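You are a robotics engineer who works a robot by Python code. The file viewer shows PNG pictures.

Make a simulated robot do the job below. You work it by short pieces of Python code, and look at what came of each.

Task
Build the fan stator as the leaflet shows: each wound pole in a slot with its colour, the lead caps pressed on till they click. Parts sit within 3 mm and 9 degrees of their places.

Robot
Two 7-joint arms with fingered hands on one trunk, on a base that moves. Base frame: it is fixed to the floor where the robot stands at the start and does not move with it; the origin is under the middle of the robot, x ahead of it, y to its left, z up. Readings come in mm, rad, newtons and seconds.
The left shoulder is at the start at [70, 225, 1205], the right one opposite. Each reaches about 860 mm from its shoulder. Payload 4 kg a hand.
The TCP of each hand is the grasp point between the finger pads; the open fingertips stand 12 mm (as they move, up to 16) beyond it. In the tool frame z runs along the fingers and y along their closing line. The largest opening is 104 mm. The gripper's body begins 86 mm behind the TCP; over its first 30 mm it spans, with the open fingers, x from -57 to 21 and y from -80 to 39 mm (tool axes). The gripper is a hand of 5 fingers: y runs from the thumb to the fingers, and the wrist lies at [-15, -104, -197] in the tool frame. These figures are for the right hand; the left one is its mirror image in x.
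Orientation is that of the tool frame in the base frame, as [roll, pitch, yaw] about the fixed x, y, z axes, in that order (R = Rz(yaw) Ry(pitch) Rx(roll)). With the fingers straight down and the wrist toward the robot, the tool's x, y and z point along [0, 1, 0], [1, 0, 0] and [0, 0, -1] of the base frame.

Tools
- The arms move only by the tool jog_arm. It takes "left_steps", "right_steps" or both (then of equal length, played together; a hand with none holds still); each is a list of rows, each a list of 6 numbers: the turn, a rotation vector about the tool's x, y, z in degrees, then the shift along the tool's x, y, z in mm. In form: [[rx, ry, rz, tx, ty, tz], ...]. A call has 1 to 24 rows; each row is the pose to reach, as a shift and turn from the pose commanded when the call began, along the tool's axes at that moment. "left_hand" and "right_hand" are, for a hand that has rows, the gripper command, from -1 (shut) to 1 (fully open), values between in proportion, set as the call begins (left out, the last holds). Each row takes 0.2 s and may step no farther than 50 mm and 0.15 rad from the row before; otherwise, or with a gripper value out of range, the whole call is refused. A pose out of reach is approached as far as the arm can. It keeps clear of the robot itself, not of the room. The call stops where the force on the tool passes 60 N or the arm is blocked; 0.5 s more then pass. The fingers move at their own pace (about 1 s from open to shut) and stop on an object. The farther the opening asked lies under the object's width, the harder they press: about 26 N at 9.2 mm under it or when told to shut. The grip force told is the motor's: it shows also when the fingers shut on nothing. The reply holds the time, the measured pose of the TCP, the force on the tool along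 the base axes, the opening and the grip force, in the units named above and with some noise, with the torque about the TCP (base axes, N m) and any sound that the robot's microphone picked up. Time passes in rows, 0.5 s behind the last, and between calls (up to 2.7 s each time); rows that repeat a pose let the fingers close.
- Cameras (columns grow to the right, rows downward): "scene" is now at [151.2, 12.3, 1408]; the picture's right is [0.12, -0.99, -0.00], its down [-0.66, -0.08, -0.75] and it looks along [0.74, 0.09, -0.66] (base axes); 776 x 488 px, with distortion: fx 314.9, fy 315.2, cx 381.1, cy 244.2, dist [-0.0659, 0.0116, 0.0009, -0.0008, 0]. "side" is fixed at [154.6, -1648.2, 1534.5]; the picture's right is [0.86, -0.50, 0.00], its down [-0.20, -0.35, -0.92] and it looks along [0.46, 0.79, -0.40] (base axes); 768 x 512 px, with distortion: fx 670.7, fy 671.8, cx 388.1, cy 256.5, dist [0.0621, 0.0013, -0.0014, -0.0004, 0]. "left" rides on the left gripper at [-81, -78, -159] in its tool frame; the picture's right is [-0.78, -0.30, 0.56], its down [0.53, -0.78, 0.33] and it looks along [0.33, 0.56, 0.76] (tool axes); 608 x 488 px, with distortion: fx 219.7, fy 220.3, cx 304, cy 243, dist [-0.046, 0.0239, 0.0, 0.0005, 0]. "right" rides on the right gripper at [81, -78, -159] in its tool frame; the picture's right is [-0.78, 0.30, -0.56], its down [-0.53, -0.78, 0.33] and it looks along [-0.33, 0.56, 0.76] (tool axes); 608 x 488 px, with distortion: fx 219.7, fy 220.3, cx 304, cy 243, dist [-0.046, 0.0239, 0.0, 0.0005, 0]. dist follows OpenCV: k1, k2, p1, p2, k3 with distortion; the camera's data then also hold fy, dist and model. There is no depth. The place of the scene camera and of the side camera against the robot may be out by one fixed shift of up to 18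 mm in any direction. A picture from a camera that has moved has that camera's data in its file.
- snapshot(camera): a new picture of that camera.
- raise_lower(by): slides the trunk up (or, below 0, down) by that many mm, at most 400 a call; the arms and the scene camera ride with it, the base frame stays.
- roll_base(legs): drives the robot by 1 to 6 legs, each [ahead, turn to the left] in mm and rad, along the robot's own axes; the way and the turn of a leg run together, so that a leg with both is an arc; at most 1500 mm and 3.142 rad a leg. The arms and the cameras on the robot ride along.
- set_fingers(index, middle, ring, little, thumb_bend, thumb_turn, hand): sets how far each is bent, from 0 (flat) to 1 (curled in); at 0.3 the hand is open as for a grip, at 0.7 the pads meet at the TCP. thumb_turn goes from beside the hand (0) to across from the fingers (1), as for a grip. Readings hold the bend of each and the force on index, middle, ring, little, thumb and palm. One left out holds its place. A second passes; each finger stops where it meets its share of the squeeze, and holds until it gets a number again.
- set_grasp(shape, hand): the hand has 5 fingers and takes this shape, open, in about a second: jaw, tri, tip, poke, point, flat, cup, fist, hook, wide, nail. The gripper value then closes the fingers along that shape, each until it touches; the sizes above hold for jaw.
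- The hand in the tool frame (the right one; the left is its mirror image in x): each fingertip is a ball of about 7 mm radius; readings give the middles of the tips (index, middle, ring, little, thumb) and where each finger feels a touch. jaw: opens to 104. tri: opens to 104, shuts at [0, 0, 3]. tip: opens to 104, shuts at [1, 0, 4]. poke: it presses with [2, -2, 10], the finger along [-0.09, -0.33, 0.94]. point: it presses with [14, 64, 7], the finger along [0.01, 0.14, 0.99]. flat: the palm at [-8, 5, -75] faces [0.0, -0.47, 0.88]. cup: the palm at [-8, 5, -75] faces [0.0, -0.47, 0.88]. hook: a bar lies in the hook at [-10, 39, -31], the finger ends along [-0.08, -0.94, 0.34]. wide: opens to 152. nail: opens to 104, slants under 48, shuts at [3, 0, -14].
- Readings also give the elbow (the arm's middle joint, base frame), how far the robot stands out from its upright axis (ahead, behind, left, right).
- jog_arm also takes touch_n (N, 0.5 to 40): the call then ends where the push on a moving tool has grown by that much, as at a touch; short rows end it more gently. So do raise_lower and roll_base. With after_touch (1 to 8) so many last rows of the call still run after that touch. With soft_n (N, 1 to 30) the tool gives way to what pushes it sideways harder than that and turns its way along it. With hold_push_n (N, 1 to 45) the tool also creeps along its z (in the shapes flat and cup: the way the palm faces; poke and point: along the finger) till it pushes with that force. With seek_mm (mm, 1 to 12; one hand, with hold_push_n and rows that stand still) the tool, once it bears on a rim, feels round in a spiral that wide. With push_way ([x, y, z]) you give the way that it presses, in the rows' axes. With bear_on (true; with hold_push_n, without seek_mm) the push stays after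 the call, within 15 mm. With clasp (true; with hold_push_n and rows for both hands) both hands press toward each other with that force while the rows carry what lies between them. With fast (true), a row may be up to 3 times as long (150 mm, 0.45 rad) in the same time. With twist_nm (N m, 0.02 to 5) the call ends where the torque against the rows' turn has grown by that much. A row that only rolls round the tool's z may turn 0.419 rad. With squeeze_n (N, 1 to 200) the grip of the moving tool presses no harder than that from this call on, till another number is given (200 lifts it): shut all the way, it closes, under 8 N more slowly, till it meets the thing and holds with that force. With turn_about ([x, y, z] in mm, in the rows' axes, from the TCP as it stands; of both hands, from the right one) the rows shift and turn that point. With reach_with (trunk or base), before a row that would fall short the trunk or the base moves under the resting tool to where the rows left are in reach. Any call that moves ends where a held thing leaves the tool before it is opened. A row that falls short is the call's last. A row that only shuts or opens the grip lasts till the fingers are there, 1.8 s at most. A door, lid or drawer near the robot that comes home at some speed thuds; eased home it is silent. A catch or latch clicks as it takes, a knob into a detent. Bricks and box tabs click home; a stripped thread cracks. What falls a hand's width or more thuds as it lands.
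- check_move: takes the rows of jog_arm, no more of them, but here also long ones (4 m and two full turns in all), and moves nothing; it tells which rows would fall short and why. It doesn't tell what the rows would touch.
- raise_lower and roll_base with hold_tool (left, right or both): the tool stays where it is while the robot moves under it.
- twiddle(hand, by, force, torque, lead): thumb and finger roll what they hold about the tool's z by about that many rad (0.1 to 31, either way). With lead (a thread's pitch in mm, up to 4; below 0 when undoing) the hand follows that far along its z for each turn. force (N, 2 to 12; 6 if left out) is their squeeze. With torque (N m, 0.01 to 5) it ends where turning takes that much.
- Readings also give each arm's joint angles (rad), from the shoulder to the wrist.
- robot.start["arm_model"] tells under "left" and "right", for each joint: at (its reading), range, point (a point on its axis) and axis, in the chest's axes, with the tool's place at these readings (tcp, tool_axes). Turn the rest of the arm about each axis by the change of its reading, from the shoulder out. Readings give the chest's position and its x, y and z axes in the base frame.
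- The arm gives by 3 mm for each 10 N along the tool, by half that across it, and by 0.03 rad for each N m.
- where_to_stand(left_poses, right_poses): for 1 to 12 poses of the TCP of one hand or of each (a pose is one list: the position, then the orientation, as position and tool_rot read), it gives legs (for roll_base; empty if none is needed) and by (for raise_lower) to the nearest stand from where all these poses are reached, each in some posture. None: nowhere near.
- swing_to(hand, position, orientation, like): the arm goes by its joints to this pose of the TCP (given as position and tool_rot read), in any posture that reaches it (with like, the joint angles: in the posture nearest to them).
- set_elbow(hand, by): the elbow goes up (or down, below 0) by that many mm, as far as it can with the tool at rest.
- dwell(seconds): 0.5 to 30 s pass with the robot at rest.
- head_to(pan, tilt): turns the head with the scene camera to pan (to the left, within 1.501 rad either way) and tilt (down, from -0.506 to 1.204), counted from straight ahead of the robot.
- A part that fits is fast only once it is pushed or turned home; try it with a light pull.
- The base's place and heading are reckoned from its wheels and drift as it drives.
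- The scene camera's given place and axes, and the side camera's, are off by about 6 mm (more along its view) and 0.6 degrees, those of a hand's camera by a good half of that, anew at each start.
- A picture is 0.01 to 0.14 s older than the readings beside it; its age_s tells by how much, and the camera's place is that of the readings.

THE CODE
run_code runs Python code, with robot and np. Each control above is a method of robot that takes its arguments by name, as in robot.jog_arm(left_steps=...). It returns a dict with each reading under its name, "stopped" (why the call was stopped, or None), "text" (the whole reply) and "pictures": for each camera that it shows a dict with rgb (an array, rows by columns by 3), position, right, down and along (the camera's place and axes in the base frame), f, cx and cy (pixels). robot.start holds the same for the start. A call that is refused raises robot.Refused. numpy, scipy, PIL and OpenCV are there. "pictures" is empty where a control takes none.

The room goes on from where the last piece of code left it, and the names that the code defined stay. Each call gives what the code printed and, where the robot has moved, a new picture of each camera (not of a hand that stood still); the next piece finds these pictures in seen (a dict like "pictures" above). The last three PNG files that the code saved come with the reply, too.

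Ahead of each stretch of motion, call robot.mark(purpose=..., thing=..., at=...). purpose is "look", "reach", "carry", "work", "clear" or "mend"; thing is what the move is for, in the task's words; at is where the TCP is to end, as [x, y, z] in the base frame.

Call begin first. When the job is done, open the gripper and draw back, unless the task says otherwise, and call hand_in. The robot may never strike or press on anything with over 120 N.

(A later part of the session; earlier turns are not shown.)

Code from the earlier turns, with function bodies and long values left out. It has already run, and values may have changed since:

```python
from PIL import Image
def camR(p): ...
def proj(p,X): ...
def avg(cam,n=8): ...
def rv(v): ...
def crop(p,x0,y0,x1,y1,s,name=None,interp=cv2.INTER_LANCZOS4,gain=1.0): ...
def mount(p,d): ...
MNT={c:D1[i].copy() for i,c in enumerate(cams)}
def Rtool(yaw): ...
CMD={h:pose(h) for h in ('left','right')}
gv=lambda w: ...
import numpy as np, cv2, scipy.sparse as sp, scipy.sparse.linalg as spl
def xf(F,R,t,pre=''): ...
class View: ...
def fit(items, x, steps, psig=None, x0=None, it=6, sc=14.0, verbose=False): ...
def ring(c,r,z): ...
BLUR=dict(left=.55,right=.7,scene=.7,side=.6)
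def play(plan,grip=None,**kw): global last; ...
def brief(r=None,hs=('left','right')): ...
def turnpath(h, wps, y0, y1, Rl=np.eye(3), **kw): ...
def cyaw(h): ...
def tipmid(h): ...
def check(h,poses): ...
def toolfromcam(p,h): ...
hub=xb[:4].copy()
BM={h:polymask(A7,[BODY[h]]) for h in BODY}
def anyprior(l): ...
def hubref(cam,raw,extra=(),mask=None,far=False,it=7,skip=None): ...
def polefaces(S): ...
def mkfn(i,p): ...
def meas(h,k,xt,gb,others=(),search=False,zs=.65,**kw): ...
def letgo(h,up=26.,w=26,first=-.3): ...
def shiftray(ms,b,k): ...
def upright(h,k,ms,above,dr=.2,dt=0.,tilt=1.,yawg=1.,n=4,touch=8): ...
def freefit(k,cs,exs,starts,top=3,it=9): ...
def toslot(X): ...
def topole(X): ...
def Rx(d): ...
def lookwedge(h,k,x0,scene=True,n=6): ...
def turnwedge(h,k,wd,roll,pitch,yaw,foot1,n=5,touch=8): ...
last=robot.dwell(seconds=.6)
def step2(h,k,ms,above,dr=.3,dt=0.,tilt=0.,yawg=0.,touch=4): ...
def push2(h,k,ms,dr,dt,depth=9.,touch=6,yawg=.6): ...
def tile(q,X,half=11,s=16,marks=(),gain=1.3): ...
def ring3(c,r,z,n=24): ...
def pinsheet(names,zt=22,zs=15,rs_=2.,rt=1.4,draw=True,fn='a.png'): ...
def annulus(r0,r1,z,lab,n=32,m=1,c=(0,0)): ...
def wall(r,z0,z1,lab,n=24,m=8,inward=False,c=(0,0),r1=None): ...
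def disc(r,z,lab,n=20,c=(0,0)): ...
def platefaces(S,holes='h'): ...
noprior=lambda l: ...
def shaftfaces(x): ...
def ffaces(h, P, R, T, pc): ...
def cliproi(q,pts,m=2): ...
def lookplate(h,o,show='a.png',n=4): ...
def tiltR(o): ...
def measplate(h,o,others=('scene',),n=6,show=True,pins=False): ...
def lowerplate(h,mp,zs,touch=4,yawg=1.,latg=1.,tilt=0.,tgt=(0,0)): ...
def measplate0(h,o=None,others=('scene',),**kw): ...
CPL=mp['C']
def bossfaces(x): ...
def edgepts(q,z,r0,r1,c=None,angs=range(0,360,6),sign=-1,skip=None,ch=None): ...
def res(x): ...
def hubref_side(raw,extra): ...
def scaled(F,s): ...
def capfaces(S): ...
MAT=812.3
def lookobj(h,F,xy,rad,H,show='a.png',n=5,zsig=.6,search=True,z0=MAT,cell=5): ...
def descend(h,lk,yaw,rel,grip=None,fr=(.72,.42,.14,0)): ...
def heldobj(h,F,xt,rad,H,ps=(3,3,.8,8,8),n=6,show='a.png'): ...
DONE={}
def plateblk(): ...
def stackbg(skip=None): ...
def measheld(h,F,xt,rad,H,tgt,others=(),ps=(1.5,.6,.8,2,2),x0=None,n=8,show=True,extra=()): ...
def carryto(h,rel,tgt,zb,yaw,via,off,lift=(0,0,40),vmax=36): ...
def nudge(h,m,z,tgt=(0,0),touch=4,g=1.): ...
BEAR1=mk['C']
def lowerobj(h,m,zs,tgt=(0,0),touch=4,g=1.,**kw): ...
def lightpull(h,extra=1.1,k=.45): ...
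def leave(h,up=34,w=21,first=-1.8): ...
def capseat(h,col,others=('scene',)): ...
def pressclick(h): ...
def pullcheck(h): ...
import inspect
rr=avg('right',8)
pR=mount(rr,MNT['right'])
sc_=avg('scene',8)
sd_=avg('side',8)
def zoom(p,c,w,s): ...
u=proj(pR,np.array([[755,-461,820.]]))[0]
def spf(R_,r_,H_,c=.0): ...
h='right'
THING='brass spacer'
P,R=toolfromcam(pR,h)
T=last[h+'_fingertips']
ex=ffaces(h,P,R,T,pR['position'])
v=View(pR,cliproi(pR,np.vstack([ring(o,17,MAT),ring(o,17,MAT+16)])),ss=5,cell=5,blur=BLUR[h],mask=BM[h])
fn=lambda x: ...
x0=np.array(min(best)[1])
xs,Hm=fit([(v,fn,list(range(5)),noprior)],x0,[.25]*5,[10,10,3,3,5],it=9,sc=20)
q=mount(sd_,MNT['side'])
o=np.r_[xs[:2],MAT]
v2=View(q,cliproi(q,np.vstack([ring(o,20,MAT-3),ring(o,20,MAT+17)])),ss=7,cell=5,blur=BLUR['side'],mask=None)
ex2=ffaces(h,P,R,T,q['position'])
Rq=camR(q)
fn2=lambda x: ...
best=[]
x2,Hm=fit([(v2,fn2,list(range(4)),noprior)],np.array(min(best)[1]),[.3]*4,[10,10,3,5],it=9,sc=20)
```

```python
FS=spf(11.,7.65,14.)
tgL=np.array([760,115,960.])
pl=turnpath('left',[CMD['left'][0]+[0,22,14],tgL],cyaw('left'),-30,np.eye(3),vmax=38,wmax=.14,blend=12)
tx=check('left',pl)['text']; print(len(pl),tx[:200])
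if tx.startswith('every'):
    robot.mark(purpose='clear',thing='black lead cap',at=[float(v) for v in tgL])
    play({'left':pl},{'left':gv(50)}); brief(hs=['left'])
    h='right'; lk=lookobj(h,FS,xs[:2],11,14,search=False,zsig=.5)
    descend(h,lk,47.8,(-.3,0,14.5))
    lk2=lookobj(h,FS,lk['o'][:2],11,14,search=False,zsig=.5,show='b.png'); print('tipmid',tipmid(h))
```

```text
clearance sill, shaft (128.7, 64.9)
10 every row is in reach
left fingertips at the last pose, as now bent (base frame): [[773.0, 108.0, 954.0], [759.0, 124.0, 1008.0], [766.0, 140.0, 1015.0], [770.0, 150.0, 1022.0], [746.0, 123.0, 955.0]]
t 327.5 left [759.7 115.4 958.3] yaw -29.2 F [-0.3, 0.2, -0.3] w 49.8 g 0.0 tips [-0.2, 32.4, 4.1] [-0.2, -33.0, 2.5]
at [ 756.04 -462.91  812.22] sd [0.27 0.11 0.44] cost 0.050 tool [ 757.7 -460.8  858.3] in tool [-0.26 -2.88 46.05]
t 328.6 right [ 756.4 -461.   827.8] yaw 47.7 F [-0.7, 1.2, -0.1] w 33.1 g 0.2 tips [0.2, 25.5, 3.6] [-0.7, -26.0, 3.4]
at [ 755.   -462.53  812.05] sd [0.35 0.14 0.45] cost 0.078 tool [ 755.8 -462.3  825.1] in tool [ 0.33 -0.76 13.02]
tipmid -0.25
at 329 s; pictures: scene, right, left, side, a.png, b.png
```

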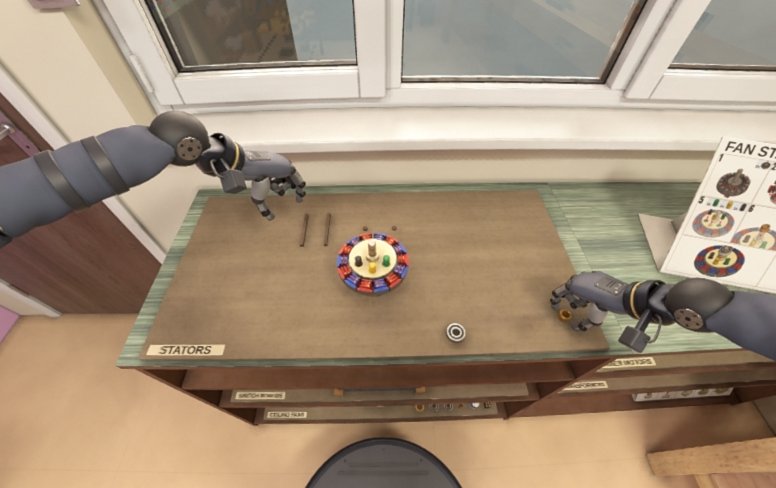

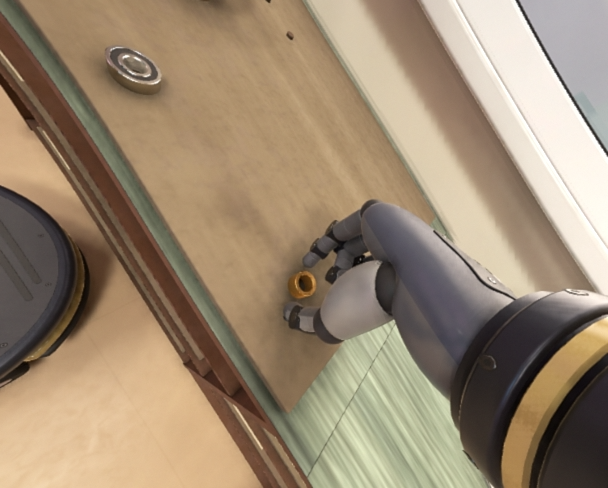

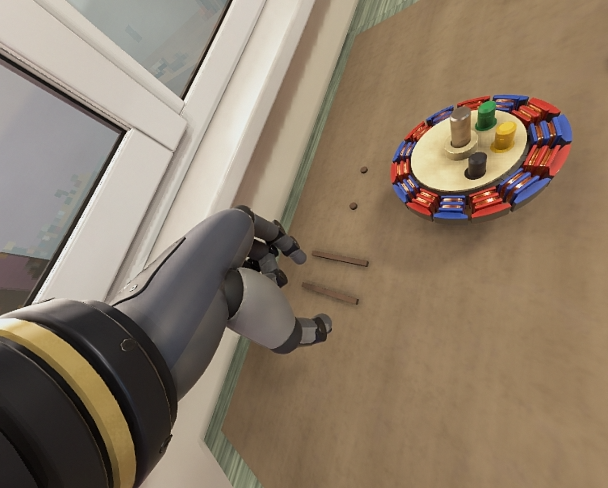

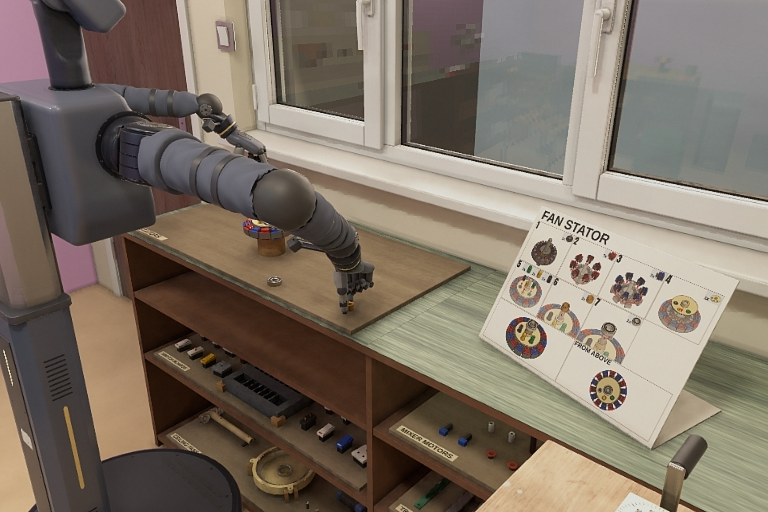

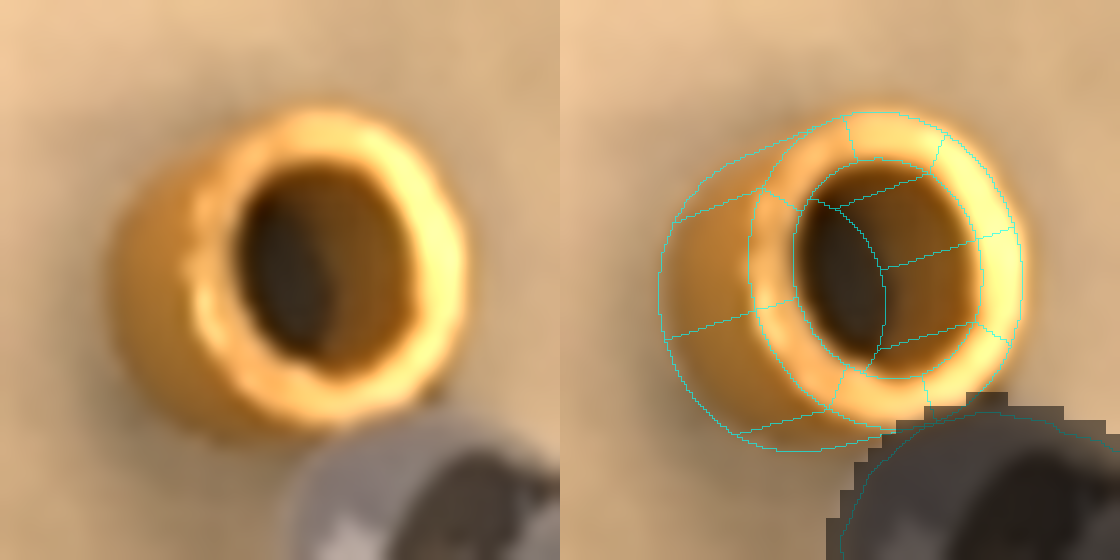

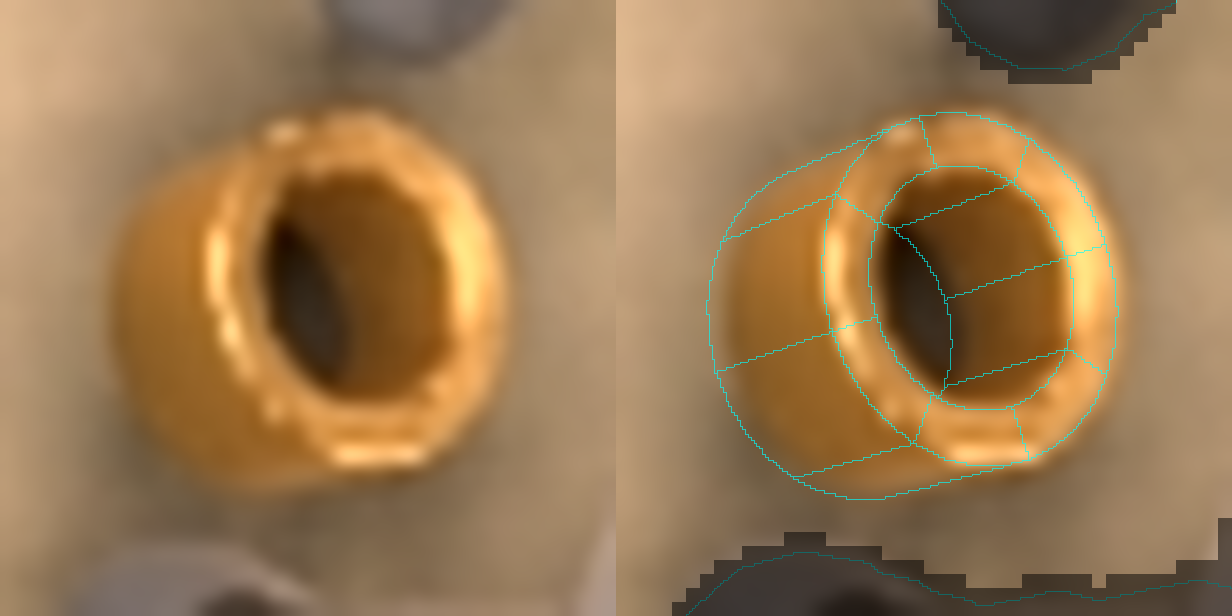

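```python
def fitsp(p,h,xy,x0=(11,7.65,13.3),show='a.png'):
    P,R=toolfromcam(p,h); T=last[h+'_fingertips']; ex=ffaces(h,P,R,T,p['position']); o=np.r_[xy[:2],MAT]
    v=View(p,cliproi(p,np.vstack([ring(o,16,MAT),ring(o,16,MAT+15)])),ss=5,cell=5,blur=BLUR[h],mask=BM[h])
    fn=lambda x:(xf(spf(*x[2:5]),np.eye(3),np.r_[x[:2],MAT])+ex,camR(p),p['position'])
    x,Hm=fit([(v,fn,list(range(5)),noprior)],np.r_[xy[:2],x0],[.25]*5,[10,10,3,3,5],it=9,sc=20)
    print(x.round(2),np.sqrt(np.diag(np.linalg.inv(Hm))).round(2),'cost %.3f'%v.cost,'in tool',(R.T@(np.r_[x[:2],MAT]-P)).round(2))
    Image.fromarray(np.hstack(v.show(14,1.3))).save(show); return x
x_=fitsp(lk2['p'],h,lk2['o']+[.6,0,0])
FS=spf(10.95,7.65,(x_[4]+xs[4])/2); HS=(x_[4]+xs[4])/2
rel=lk2['R'].T@(np.r_[x_[:2],MAT]-lk2['P']); print(rel,HS)
if abs(rel[0]+.2)<1.0:
    c=CMD[h]; play({h:[c]*3},{h:-1},squeeze_n=10); brief(hs=[h]); print(last[h+'_finger forces'],last.get(h+'_touch'))
    xsp=heldobj(h,FS,np.r_[rel[0],tipmid(h),rel[2],0,0],11,HS,ps=(1.5,1,.6,1.5,1.5),show='b.png')
```

```text
[ 756.41 -462.48   11.27    7.47   11.78] [0.44 0.15 0.2  0.14 0.62] cost 0.065 in tool [-0.68  0.22 12.77]
[-0.68008479  0.21503852 12.76870837] 12.514134770652923
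t 330.5 right [ 756.4 -461.1  827.7] yaw 47.7 F [-0.5, -0.4, 0.4] w 16.2 g 10.1 tips [1.1, 13.2, 3.8] [-0.1, -17.4, 2.8]
[10.0, 0.0, 0.0, 0.0, 9.9, 0.0] [[0.3, 10.0, 4.7], None, None, None, [-0.9, -11.7, 2.8]]
in tool [-1.55 -2.09 12.62  0.37 -0.99] sd [0.4  0.35 0.51 1.22 0.99] cost 0.086 tipmid -2.0999999999999996
at 331 s; pictures: scene, right, side, a.png, b.png
```

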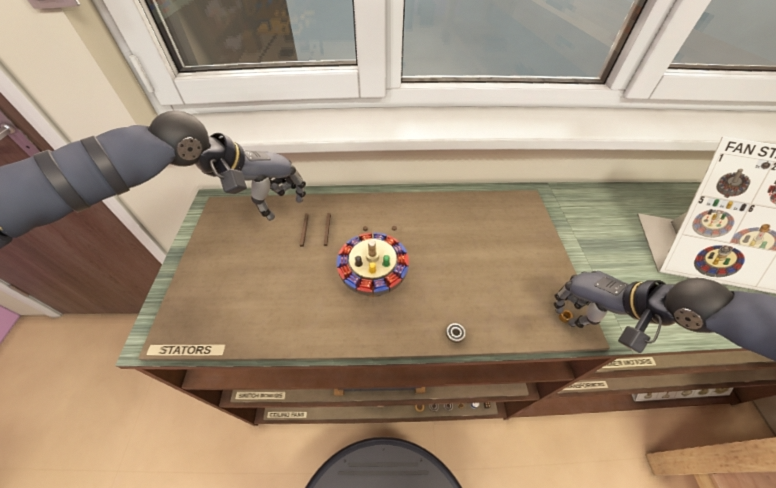

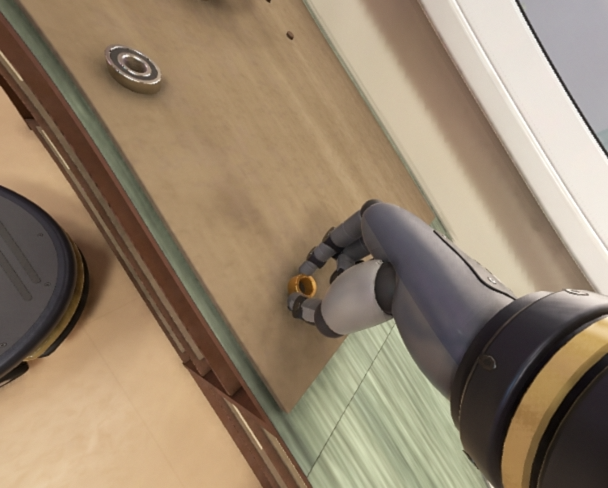

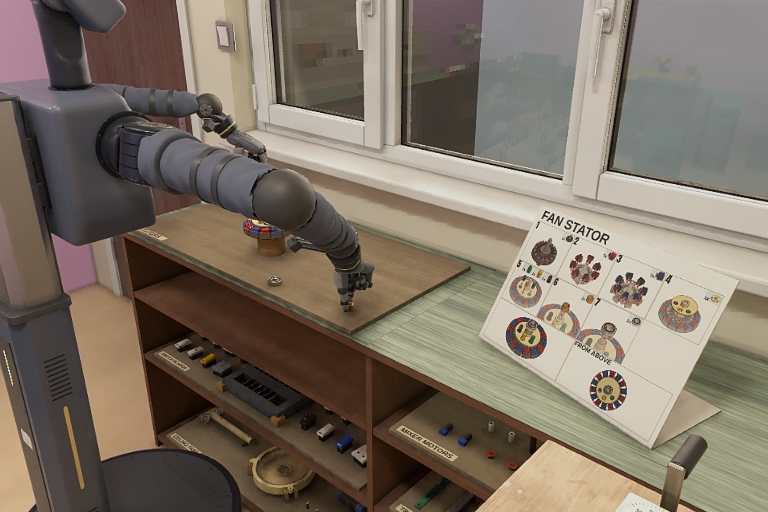

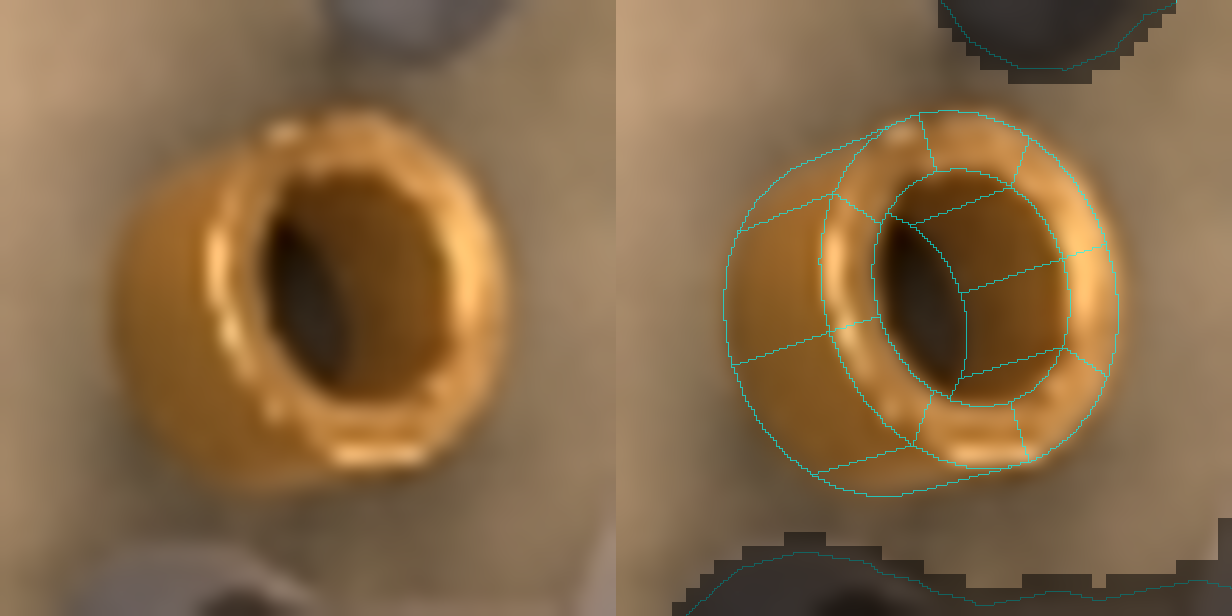

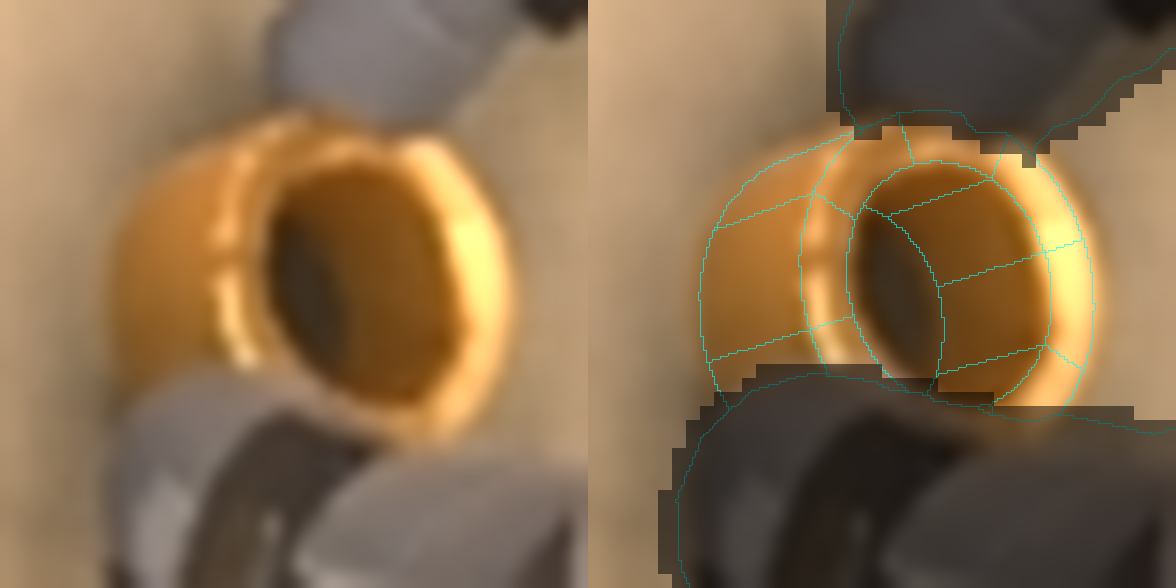

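```python
def rd(h,n=8):
    rs=[robot.snapshot(camera=h) for i in range(n)]
    if h+'_fingertips' not in rs[0]: print(list(rs[0].keys())); return
    T=np.mean([r[h+'_fingertips'] for r in rs],0); print('tips',T[0].round(1),T[4].round(1),'w',np.mean([r[h+'_width'] for r in rs]).round(1),'g',np.mean([r[h+'_grip_force'] for r in rs]).round(1))
    tc=[r.get(h+'_touch') for r in rs]
    for k in (0,4): print('touch',k,np.mean([t[k] for t in tc if t and t[k] is not None],0).round(1) if any(t and t[k] is not None for t in tc) else None)
    print('F',np.mean([r[h+'_contact_force'] for r in rs],0).round(1), 'sd tips',np.std([r[h+'_fingertips'] for r in rs],0)[[0,4]].round(2))
rd('right')
print(last['text'][:1500])
```

```text
['stopped', 'text', 'taken', 'pictures']
time: 330.5
left_position: [760.2, 114.3, 959.4]
left_tool_rot: [3.128, -0.017, 1.059]
left_contact_force: [0.5, -0.4, -0.7]
left_mean force: [-0.07, -0.02, -0.09]
left_ft_torque: [0.01, 0.02, 0.01]
left_width: 49.8
left_grip_force: 0.1
left_shape: tip
left_bend: [0.5, 0.93, 0.95, 0.96, 0.52, 1.0]
left_finger forces: [0.0, 0.1, 0.0, 0.0, 0.0, 0.0]
left_fingertips: [[-0.2, 32.4, 4.1], [8.2, -2.6, -46.8], [24.3, -6.9, -54.8], [36.2, -7.7, -62.2], [-0.2, -33.0, 2.5]]
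left_joint angles: [1.461, 0.927, -1.578, 1.714, 1.491, -0.829, -0.024]
left_elbow: [391.9, 308.3, 1182.9]
right_position: [756.4, -461.1, 827.7]
right_tool_rot: [3.14, -0.004, 2.404]
right_contact_force: [-0.5, -0.4, 0.4]
right_mean force: [0.16, 0.01, 0.11]
right_ft_torque: [-0.01, -0.01, 0.0]
right_width: 16.2
right_grip_force: 10.1
right_shape: tip
right_bend: [0.64, 0.99, 1.0, 1.0, 0.63, 1.0]
right_finger forces: [10.0, 0.0, 0.0, 0.0, 9.9, 0.0]
right_fingertips: [[1.1, 13.2, 3.8], [-8.0, -2.7, -56.1], [-25.7, -6.3, -63.8], [-35.9, -6.8, -68.5], [-0.1, -17.4, 2.8]]
right_touch: [[0.3, 10.0, 4.7], -, -, -, [-0.9, -11.7, 2.8]]
right_joint angles: [1.37, 1.548, -1.998, 2.025, 1.21, -0.37, 0.073]
right_elbow: [513.9, -734.6, 1191.3]
right joints allow a turn about the tool's z of: [0.0, 0.0]
trunk travel left (down, up): [-698.0, 242.0]
robot x, y, heading: [262.5, -235.0, 0.295]
stands out: [639.0, 270.0, 545.0, 620.0]
chest position: [261.5, -232.1, 1205.8]
chest axes: [[0.9558, 0.2939, -0.0001], [-0.2939, 0.9558,
at 331 s; pictures: none, as the robot has not moved
```

```python
def measshaft(h,F,xt,rad,H,others=('left',),ps=(1.5,1.2,.8,2,2),x0=None,n=8,extra=(),blkx=()):
    raw=avg(h,n); p=mount(raw,MNT[h]); P,R=toolfromcam(p,h); T=last[h+'_fingertips']; o=P+R@xt[:3]
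    blk=plateblk()+xf(wall(rad+2.5,-2,H+2,'X')+disc(rad+2.5,H+2,'X'),np.eye(3),o)+list(blkx)
    C,oh,Hm,vh=hubref(h,raw,blk+ffaces(h,P,R,T,p['position'])); P,R=toolfromcam(C,h); cs=[(h,C)]; o=P+R@xt[:3]
    for c in others:
        rw=avg(c,n+4); fb=blk+ffaces(h,P,R,T,rw['position'])
        if c=='side': q=hubref_side(rw,fb)[0]
        else:
            q,oq,_,vq=hubref(c,rw,fb,far=(c=='scene')); print(c,'hub err',(oq-np.r_[hub,0,0]).round(2),'cost %.2f'%vq.cost)
        cs.append((c,q))
    bg=stackbg()+list(extra); items=[]
    for nm,q in cs:
        v=View(q,cliproi(q,np.vstack([ring(o,rad+4,o[2]-2),ring(o,rad+4,o[2]+H)])),ss=5,cell=5,blur=BLUR[nm],mask=BM.get(nm)); ex=ffaces(h,P,R,T,q['position'])+bg
        items.append((v,lambda x,q=q,ex=ex:(xf(F,rv(np.radians([x[3],x[4],0])),P+R@x[:3])+ex,camR(q),q['position']),list(range(5)),anyprior))
    x,Hm=fit(items,np.array(xt,float),[.25,.25,.25,1,1],ps,x0=np.array(xt if x0 is None else x0,float),it=8,sc=20); b=P+R@x[:3]-hub[:3]
    print('hub err',(oh-np.r_[hub,0,0]).round(2),'tool-cmd',(P-CMD[h][0]).round(1),'in tool',x[:3].round(2),'tipmid %.1f'%tipmid(h),'cost',[round(i[0].cost,2) for i in items],'sd',np.sqrt(np.diag(np.linalg.inv(Hm))).round(2))
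    print('bottom centre from shaft axis',b.round(2),'tilt',x[3:].round(1))
    for it_,fn_,(nm,q) in zip(items,('a.png','b.png','c.png'),cs): Image.fromarray(np.hstack(it_[0].show((14 if rad<14 else 11) if nm in('left','right') else 22,1.3))).save(fn_)
    return dict(x=x,b=b,P=P,R=R,C=C,cs=cs)
ok=carryto(h,xsp[:3],hub[:2],60.5,47.8,[(745,-340,930),(732,-175,978)],(2,1.5,-2.5),lift=(0,0,35))
if ok: ms=measshaft(h,FS,xsp,11,HS)
```

```text
clearance sill, shaft (222.3, 51.0)
14 rows
t 333.8 right [729.3 -70.4 967.7] yaw 47.6 F [0.4, 0.3, -0.1] w 16.2 g 9.8 tips [1.1, 13.2, 3.8] [-0.1, -17.4, 2.8]
[9.8, 0.0, 0.0, 0.1, 9.6, 0.1] [[0.9, 10.5, 4.0], None, None, None, [0.1, -11.3, 2.7]]
left hub err [-0.87 -0.46 -0.05  0.09  0.15 -0.44] cost 0.37
hub err [ 0.95 -0.56 -0.67  0.04  0.1  -0.17] tool-cmd [ 1.9  0.3 -1.6] in tool [-2.24 -1.52 13.73] tipmid -2.1 cost [0.14, 0.18] sd [0.14 0.1  0.15 0.67 0.6 ]
bottom centre from shaft axis [ 0.73 -1.24 60.29] tilt [0.3 1.5]
at 334 s; pictures: scene, right, side, a.png, b.png
```

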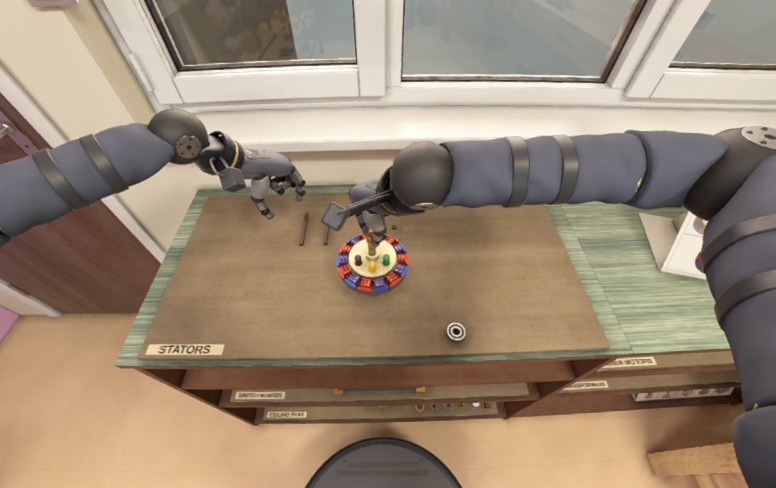

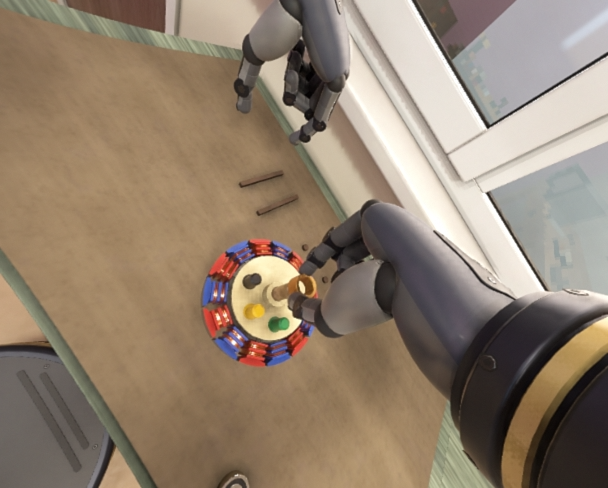

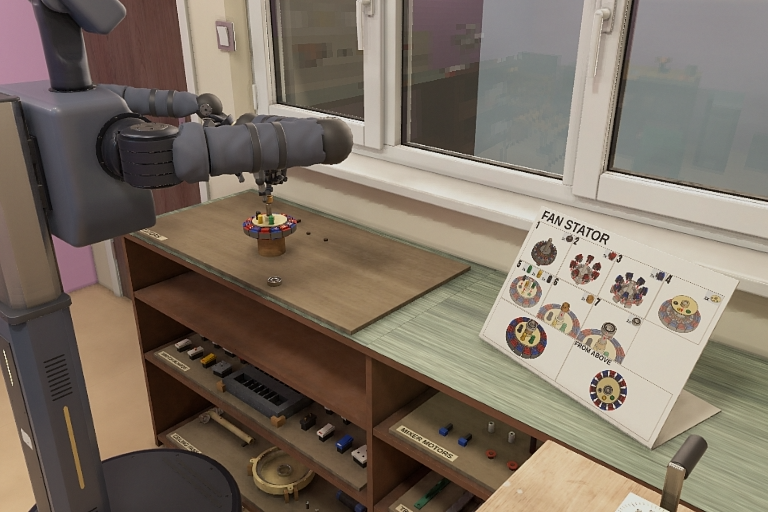

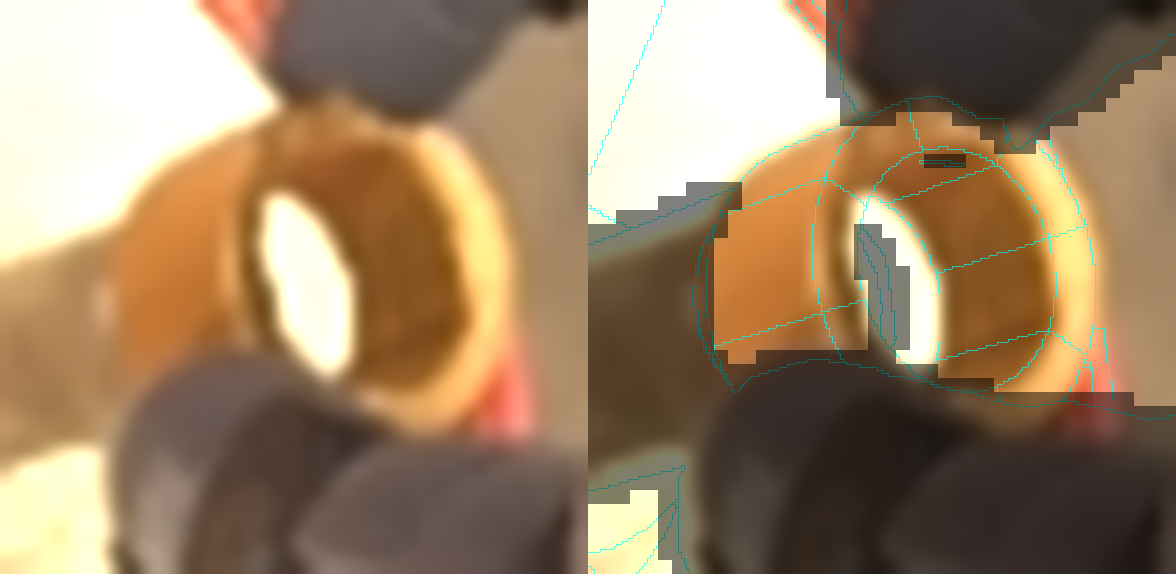

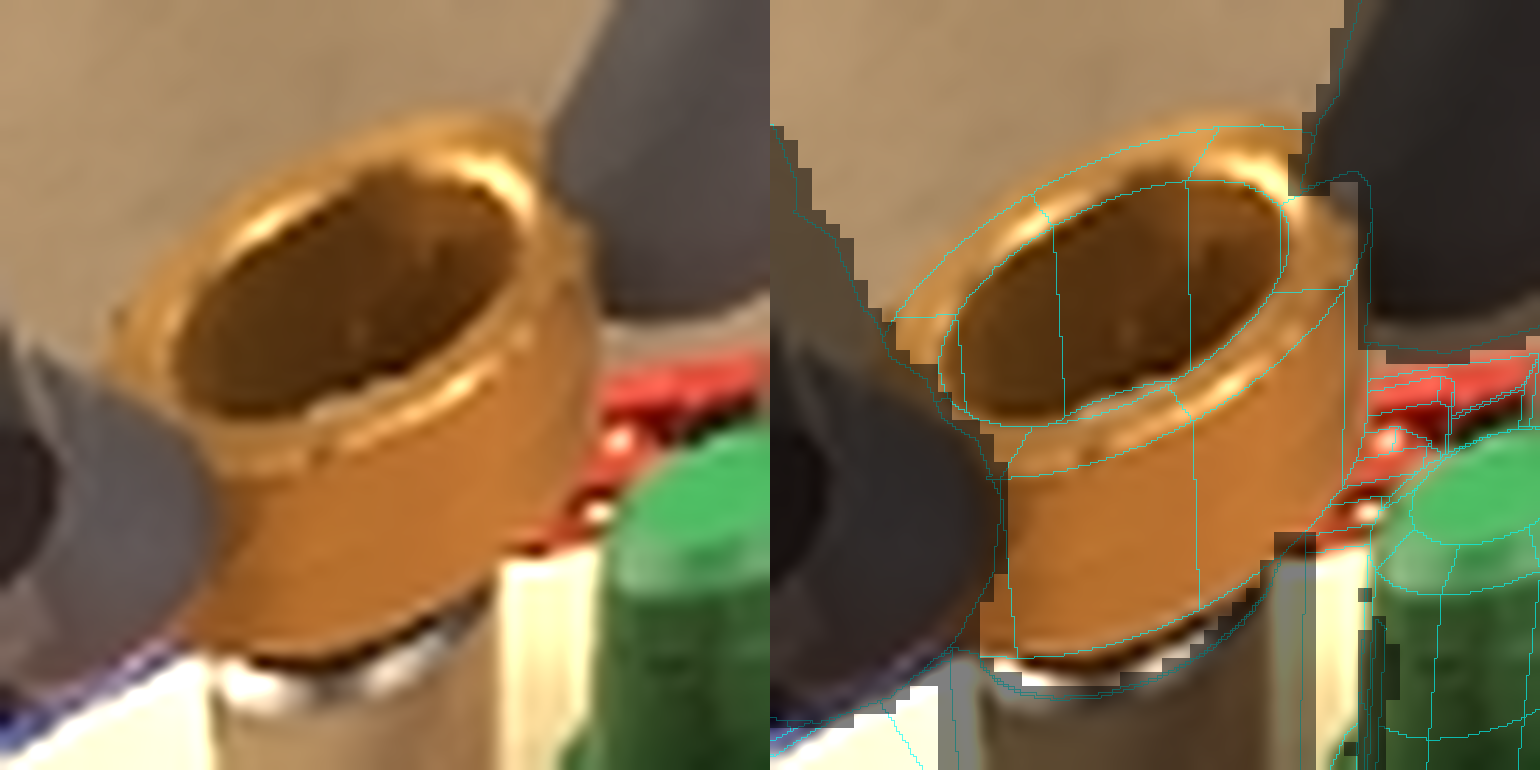

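```python
robot.mark(purpose='carry',thing=THING,at=[float(v) for v in CMD[h][0]+[-.6,1.1,-39.5]])
lowerobj(h,ms,np.r_[58.5,57,55.7,54.4,53.1,51.6,49.5,46,42,38,34,30,26.5,24,22.3,20.9,19.6,18.3,17],g=.9,touch=4)
ms2=measshaft(h,FS,ms['x'],11,HS)
```

```text
t 336.0 right [729.9 -68.6 959.3] yaw 47.8 F [-1.0, -2.3, -1.0] w 15.4 g 10.0 tips [1.7, 13.4, 4.4] [1.3, -16.8, 3.6]
STOPPED: stopped in row 8 (right hand): the force on the tool changed by as much as was asked; the commanded pose now lies on the row's line, as far along as t
[7.7, 0.0, 0.0, 0.1, 10.1, 0.1] [[0.0, 9.9, 4.4], None, None, None, [0.0, -12.2, 3.1]] commanded height 51.9
left hub err [-0.59 -0.46 -0.23  0.12  0.04 -0.29] cost 0.36
hub err [ 1.43 -0.76  0.15  0.01  0.21 -0.13] tool-cmd [ 3.1  1.2 -1.8] in tool [-2.12 -2.15 13.68] tipmid -1.7 cost [0.13, 0.16] sd [0.16 0.14 0.16 0.76 0.76]
bottom centre from shaft axis [ 0.83  0.41 51.71] tilt [0.1 1.3]
at 336 s; pictures: scene, right, side, a.png, b.png
```

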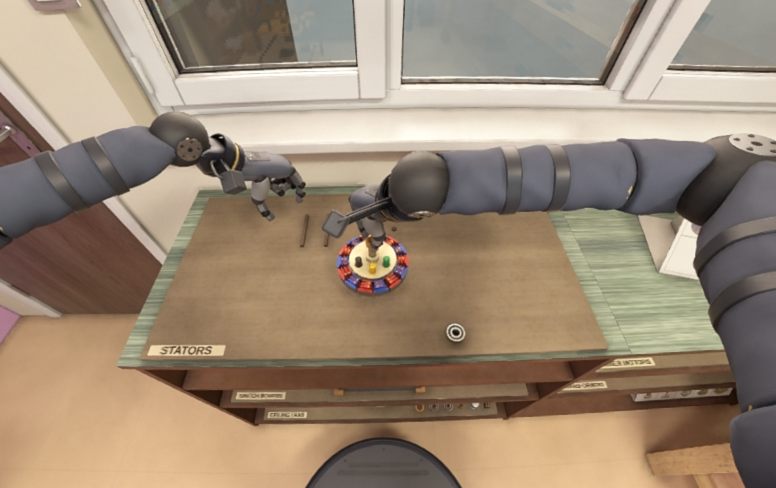

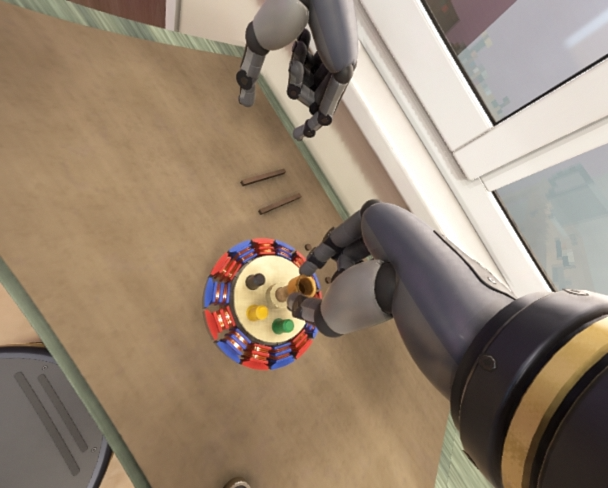

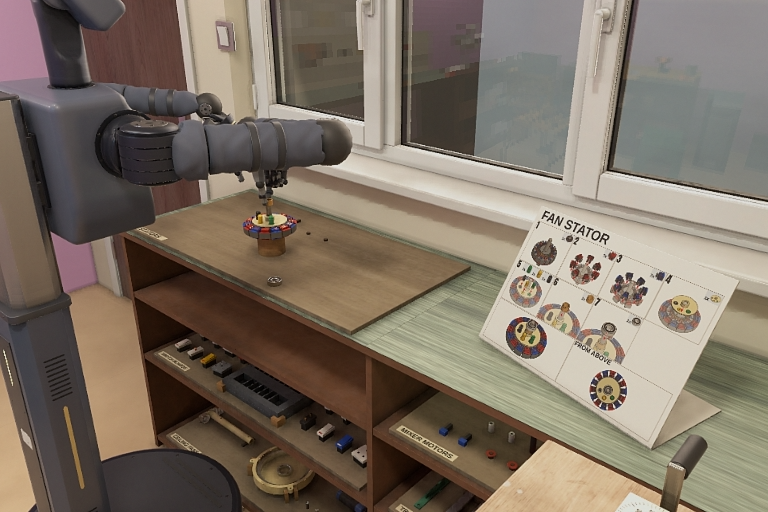

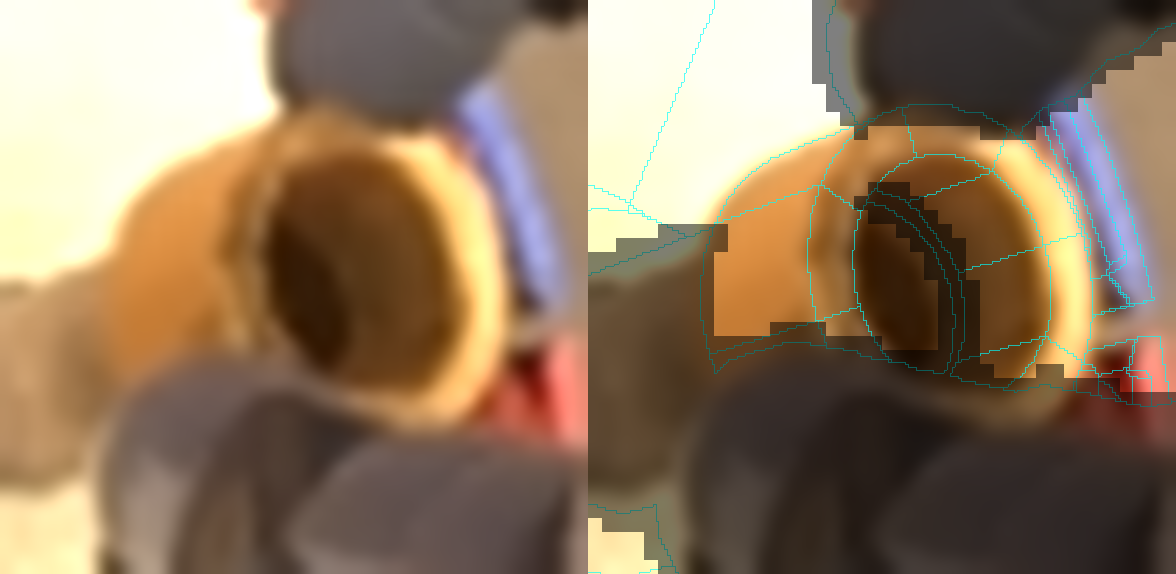

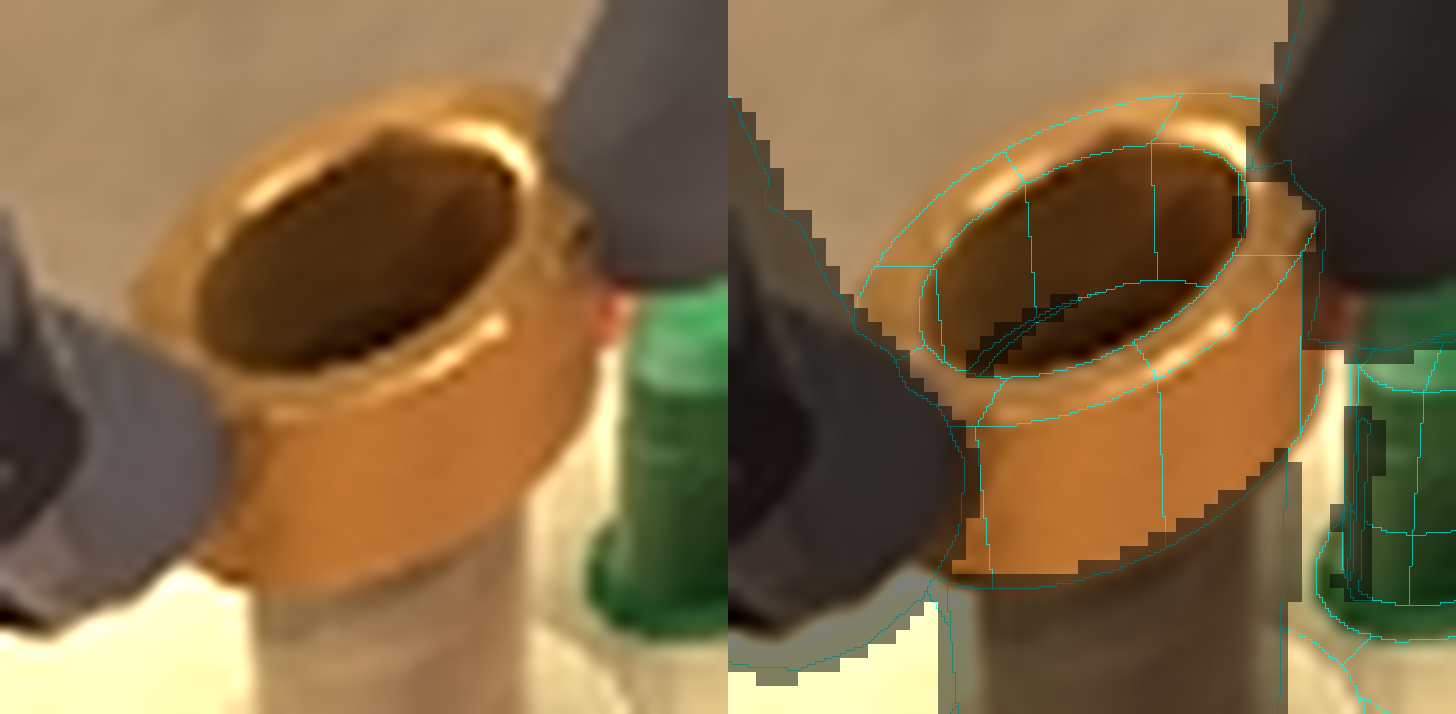

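```python
lowerobj(h,ms2,np.r_[50.7,49.3,47,44,40,36,32,28.5,25.5,23.3,21.8,20.4,19.1,17.8,16.5],tgt=(-.1,-.5),g=1.,touch=5.5)
ms3=measshaft(h,FS,ms2['x'],11,HS)
```

```text
t 339.7 right [727.5 -68.1 928.9] yaw 47.7 F [-0.8, 0.1, 1.4] w 16.4 g 10.0 tips [0.9, 13.9, 3.8] [0.2, -16.9, 2.5]
STOPPED: stopped in row 15 (right hand): the force on the tool changed by as much as was asked; the commanded pose now lies on the row's line, as far along as 
[9.7, 0.0, 0.0, 0.1, 10.0, 0.0] [[0.6, 8.7, 3.7], None, None, None, [-0.5, -12.1, 3.5]] commanded height 21.3
left hub err [-0.58 -0.54 -0.11  0.11 -0.09 -0.37] cost 0.40
hub err [ 0.01 -0.98 -1.37  0.14  0.21 -0.02] tool-cmd [ 3.2  1.9 -2.7] in tool [-3.21 -1.97 13.73] tipmid -1.5 cost [0.18, 0.22] sd [0.3  0.29 0.54 1.58 1.44]
bottom centre from shaft axis [ 0.9  -0.37 20.44] tilt [-0.1 -0.5]
at 340 s; pictures: scene, right, side, a.png, b.png
```

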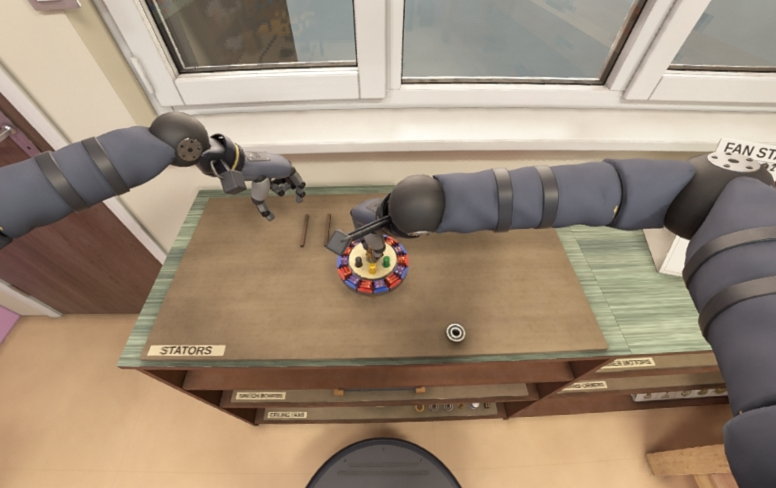

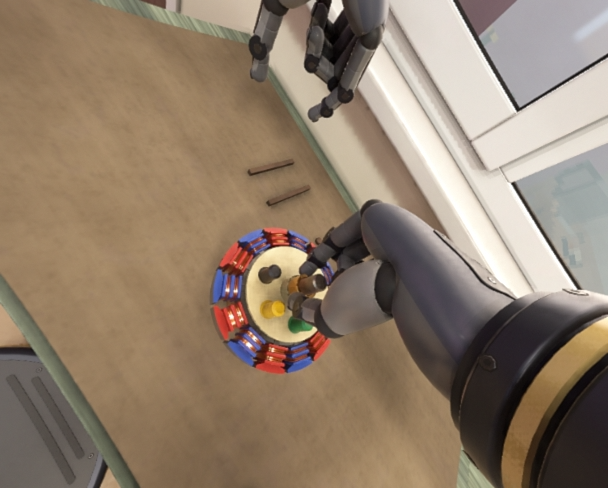

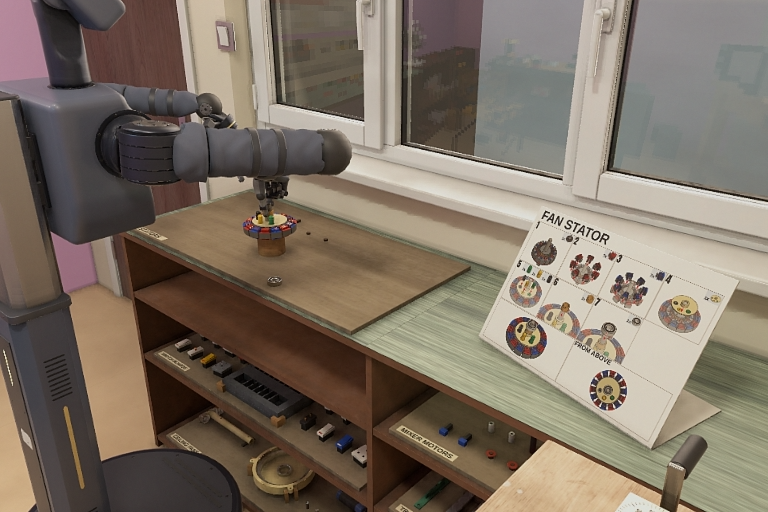

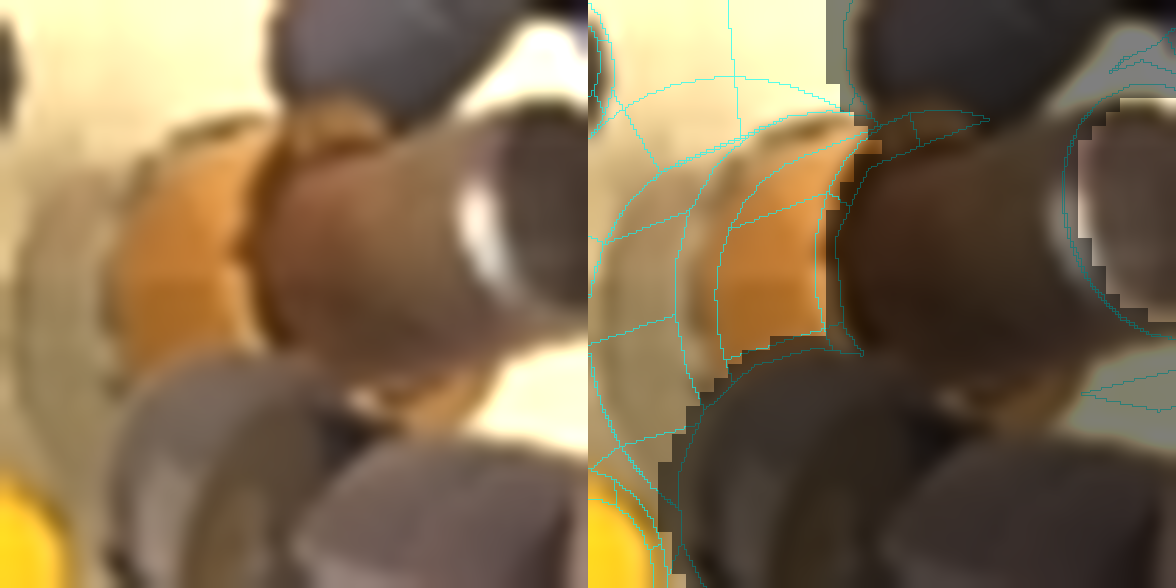

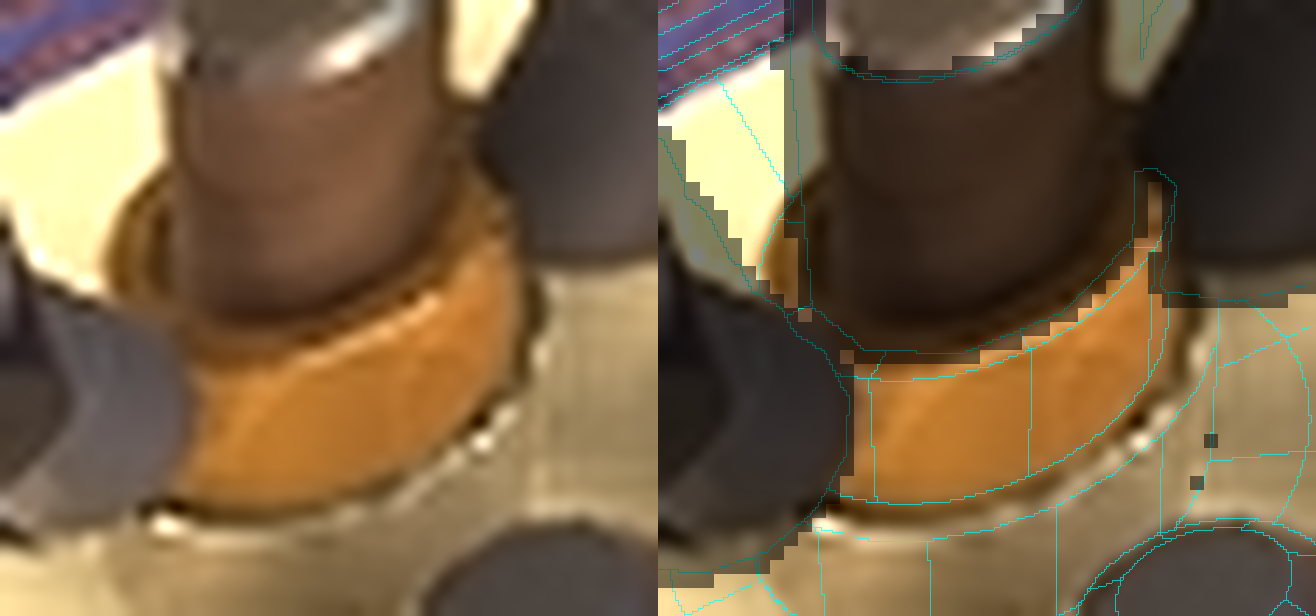

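```python
print(type(BEAR1), type(CPL))
sc_=avg('scene',10); Csc=hubref('scene',sc_,plateblk()+xf(wall(30,20,120,'X')+disc(30,120,'X'),np.eye(3),hub[:3]),far=True)[0]
def brf(R_,r_,H_,s0=None,s1=None):
    s0=r_+(R_-r_)*.33 if s0 is None else s0; s1=r_+(R_-r_)*.7 if s1 is None else s1
    return wall(R_,0,H_,'Rw',32,16)+annulus(s1,R_,H_,'Ro',32,8)+annulus(s0,s1,H_,'Rs',32,2)+annulus(r_,s0,H_,'Ri',32,8)+wall(r_,0,H_,'Rb',32,8,inward=True)
views=[('scene',Csc),('right',pR),('right',lk2['p'])]
for nm,q in (('BEAR1',BEAR1),('CPL',CPL)):
    if isinstance(q,dict) and 'rgb' in q: print(nm,q['position'].round(0),proj(q,[[661,-256,824]]).round(0))
    else: print(nm,q if not isinstance(q,dict) else list(q.keys()))
ims=[cv2.resize(tile(q,[[661,-256,820]],half=hf,s=10)[0],(480,480)) for q,hf in ((Csc,16),(pR,34),(lk2['p'],36))]
Image.fromarray(np.hstack(ims)).save('a.png')
```

```text
<class 'dict'> <class 'dict'>
BEAR1 [ 631. -167. 1098.] [[516. 254.]]
CPL [ 674. -174. 1126.] [[ 26. 425.]]
at 340 s; pictures: a.png
```

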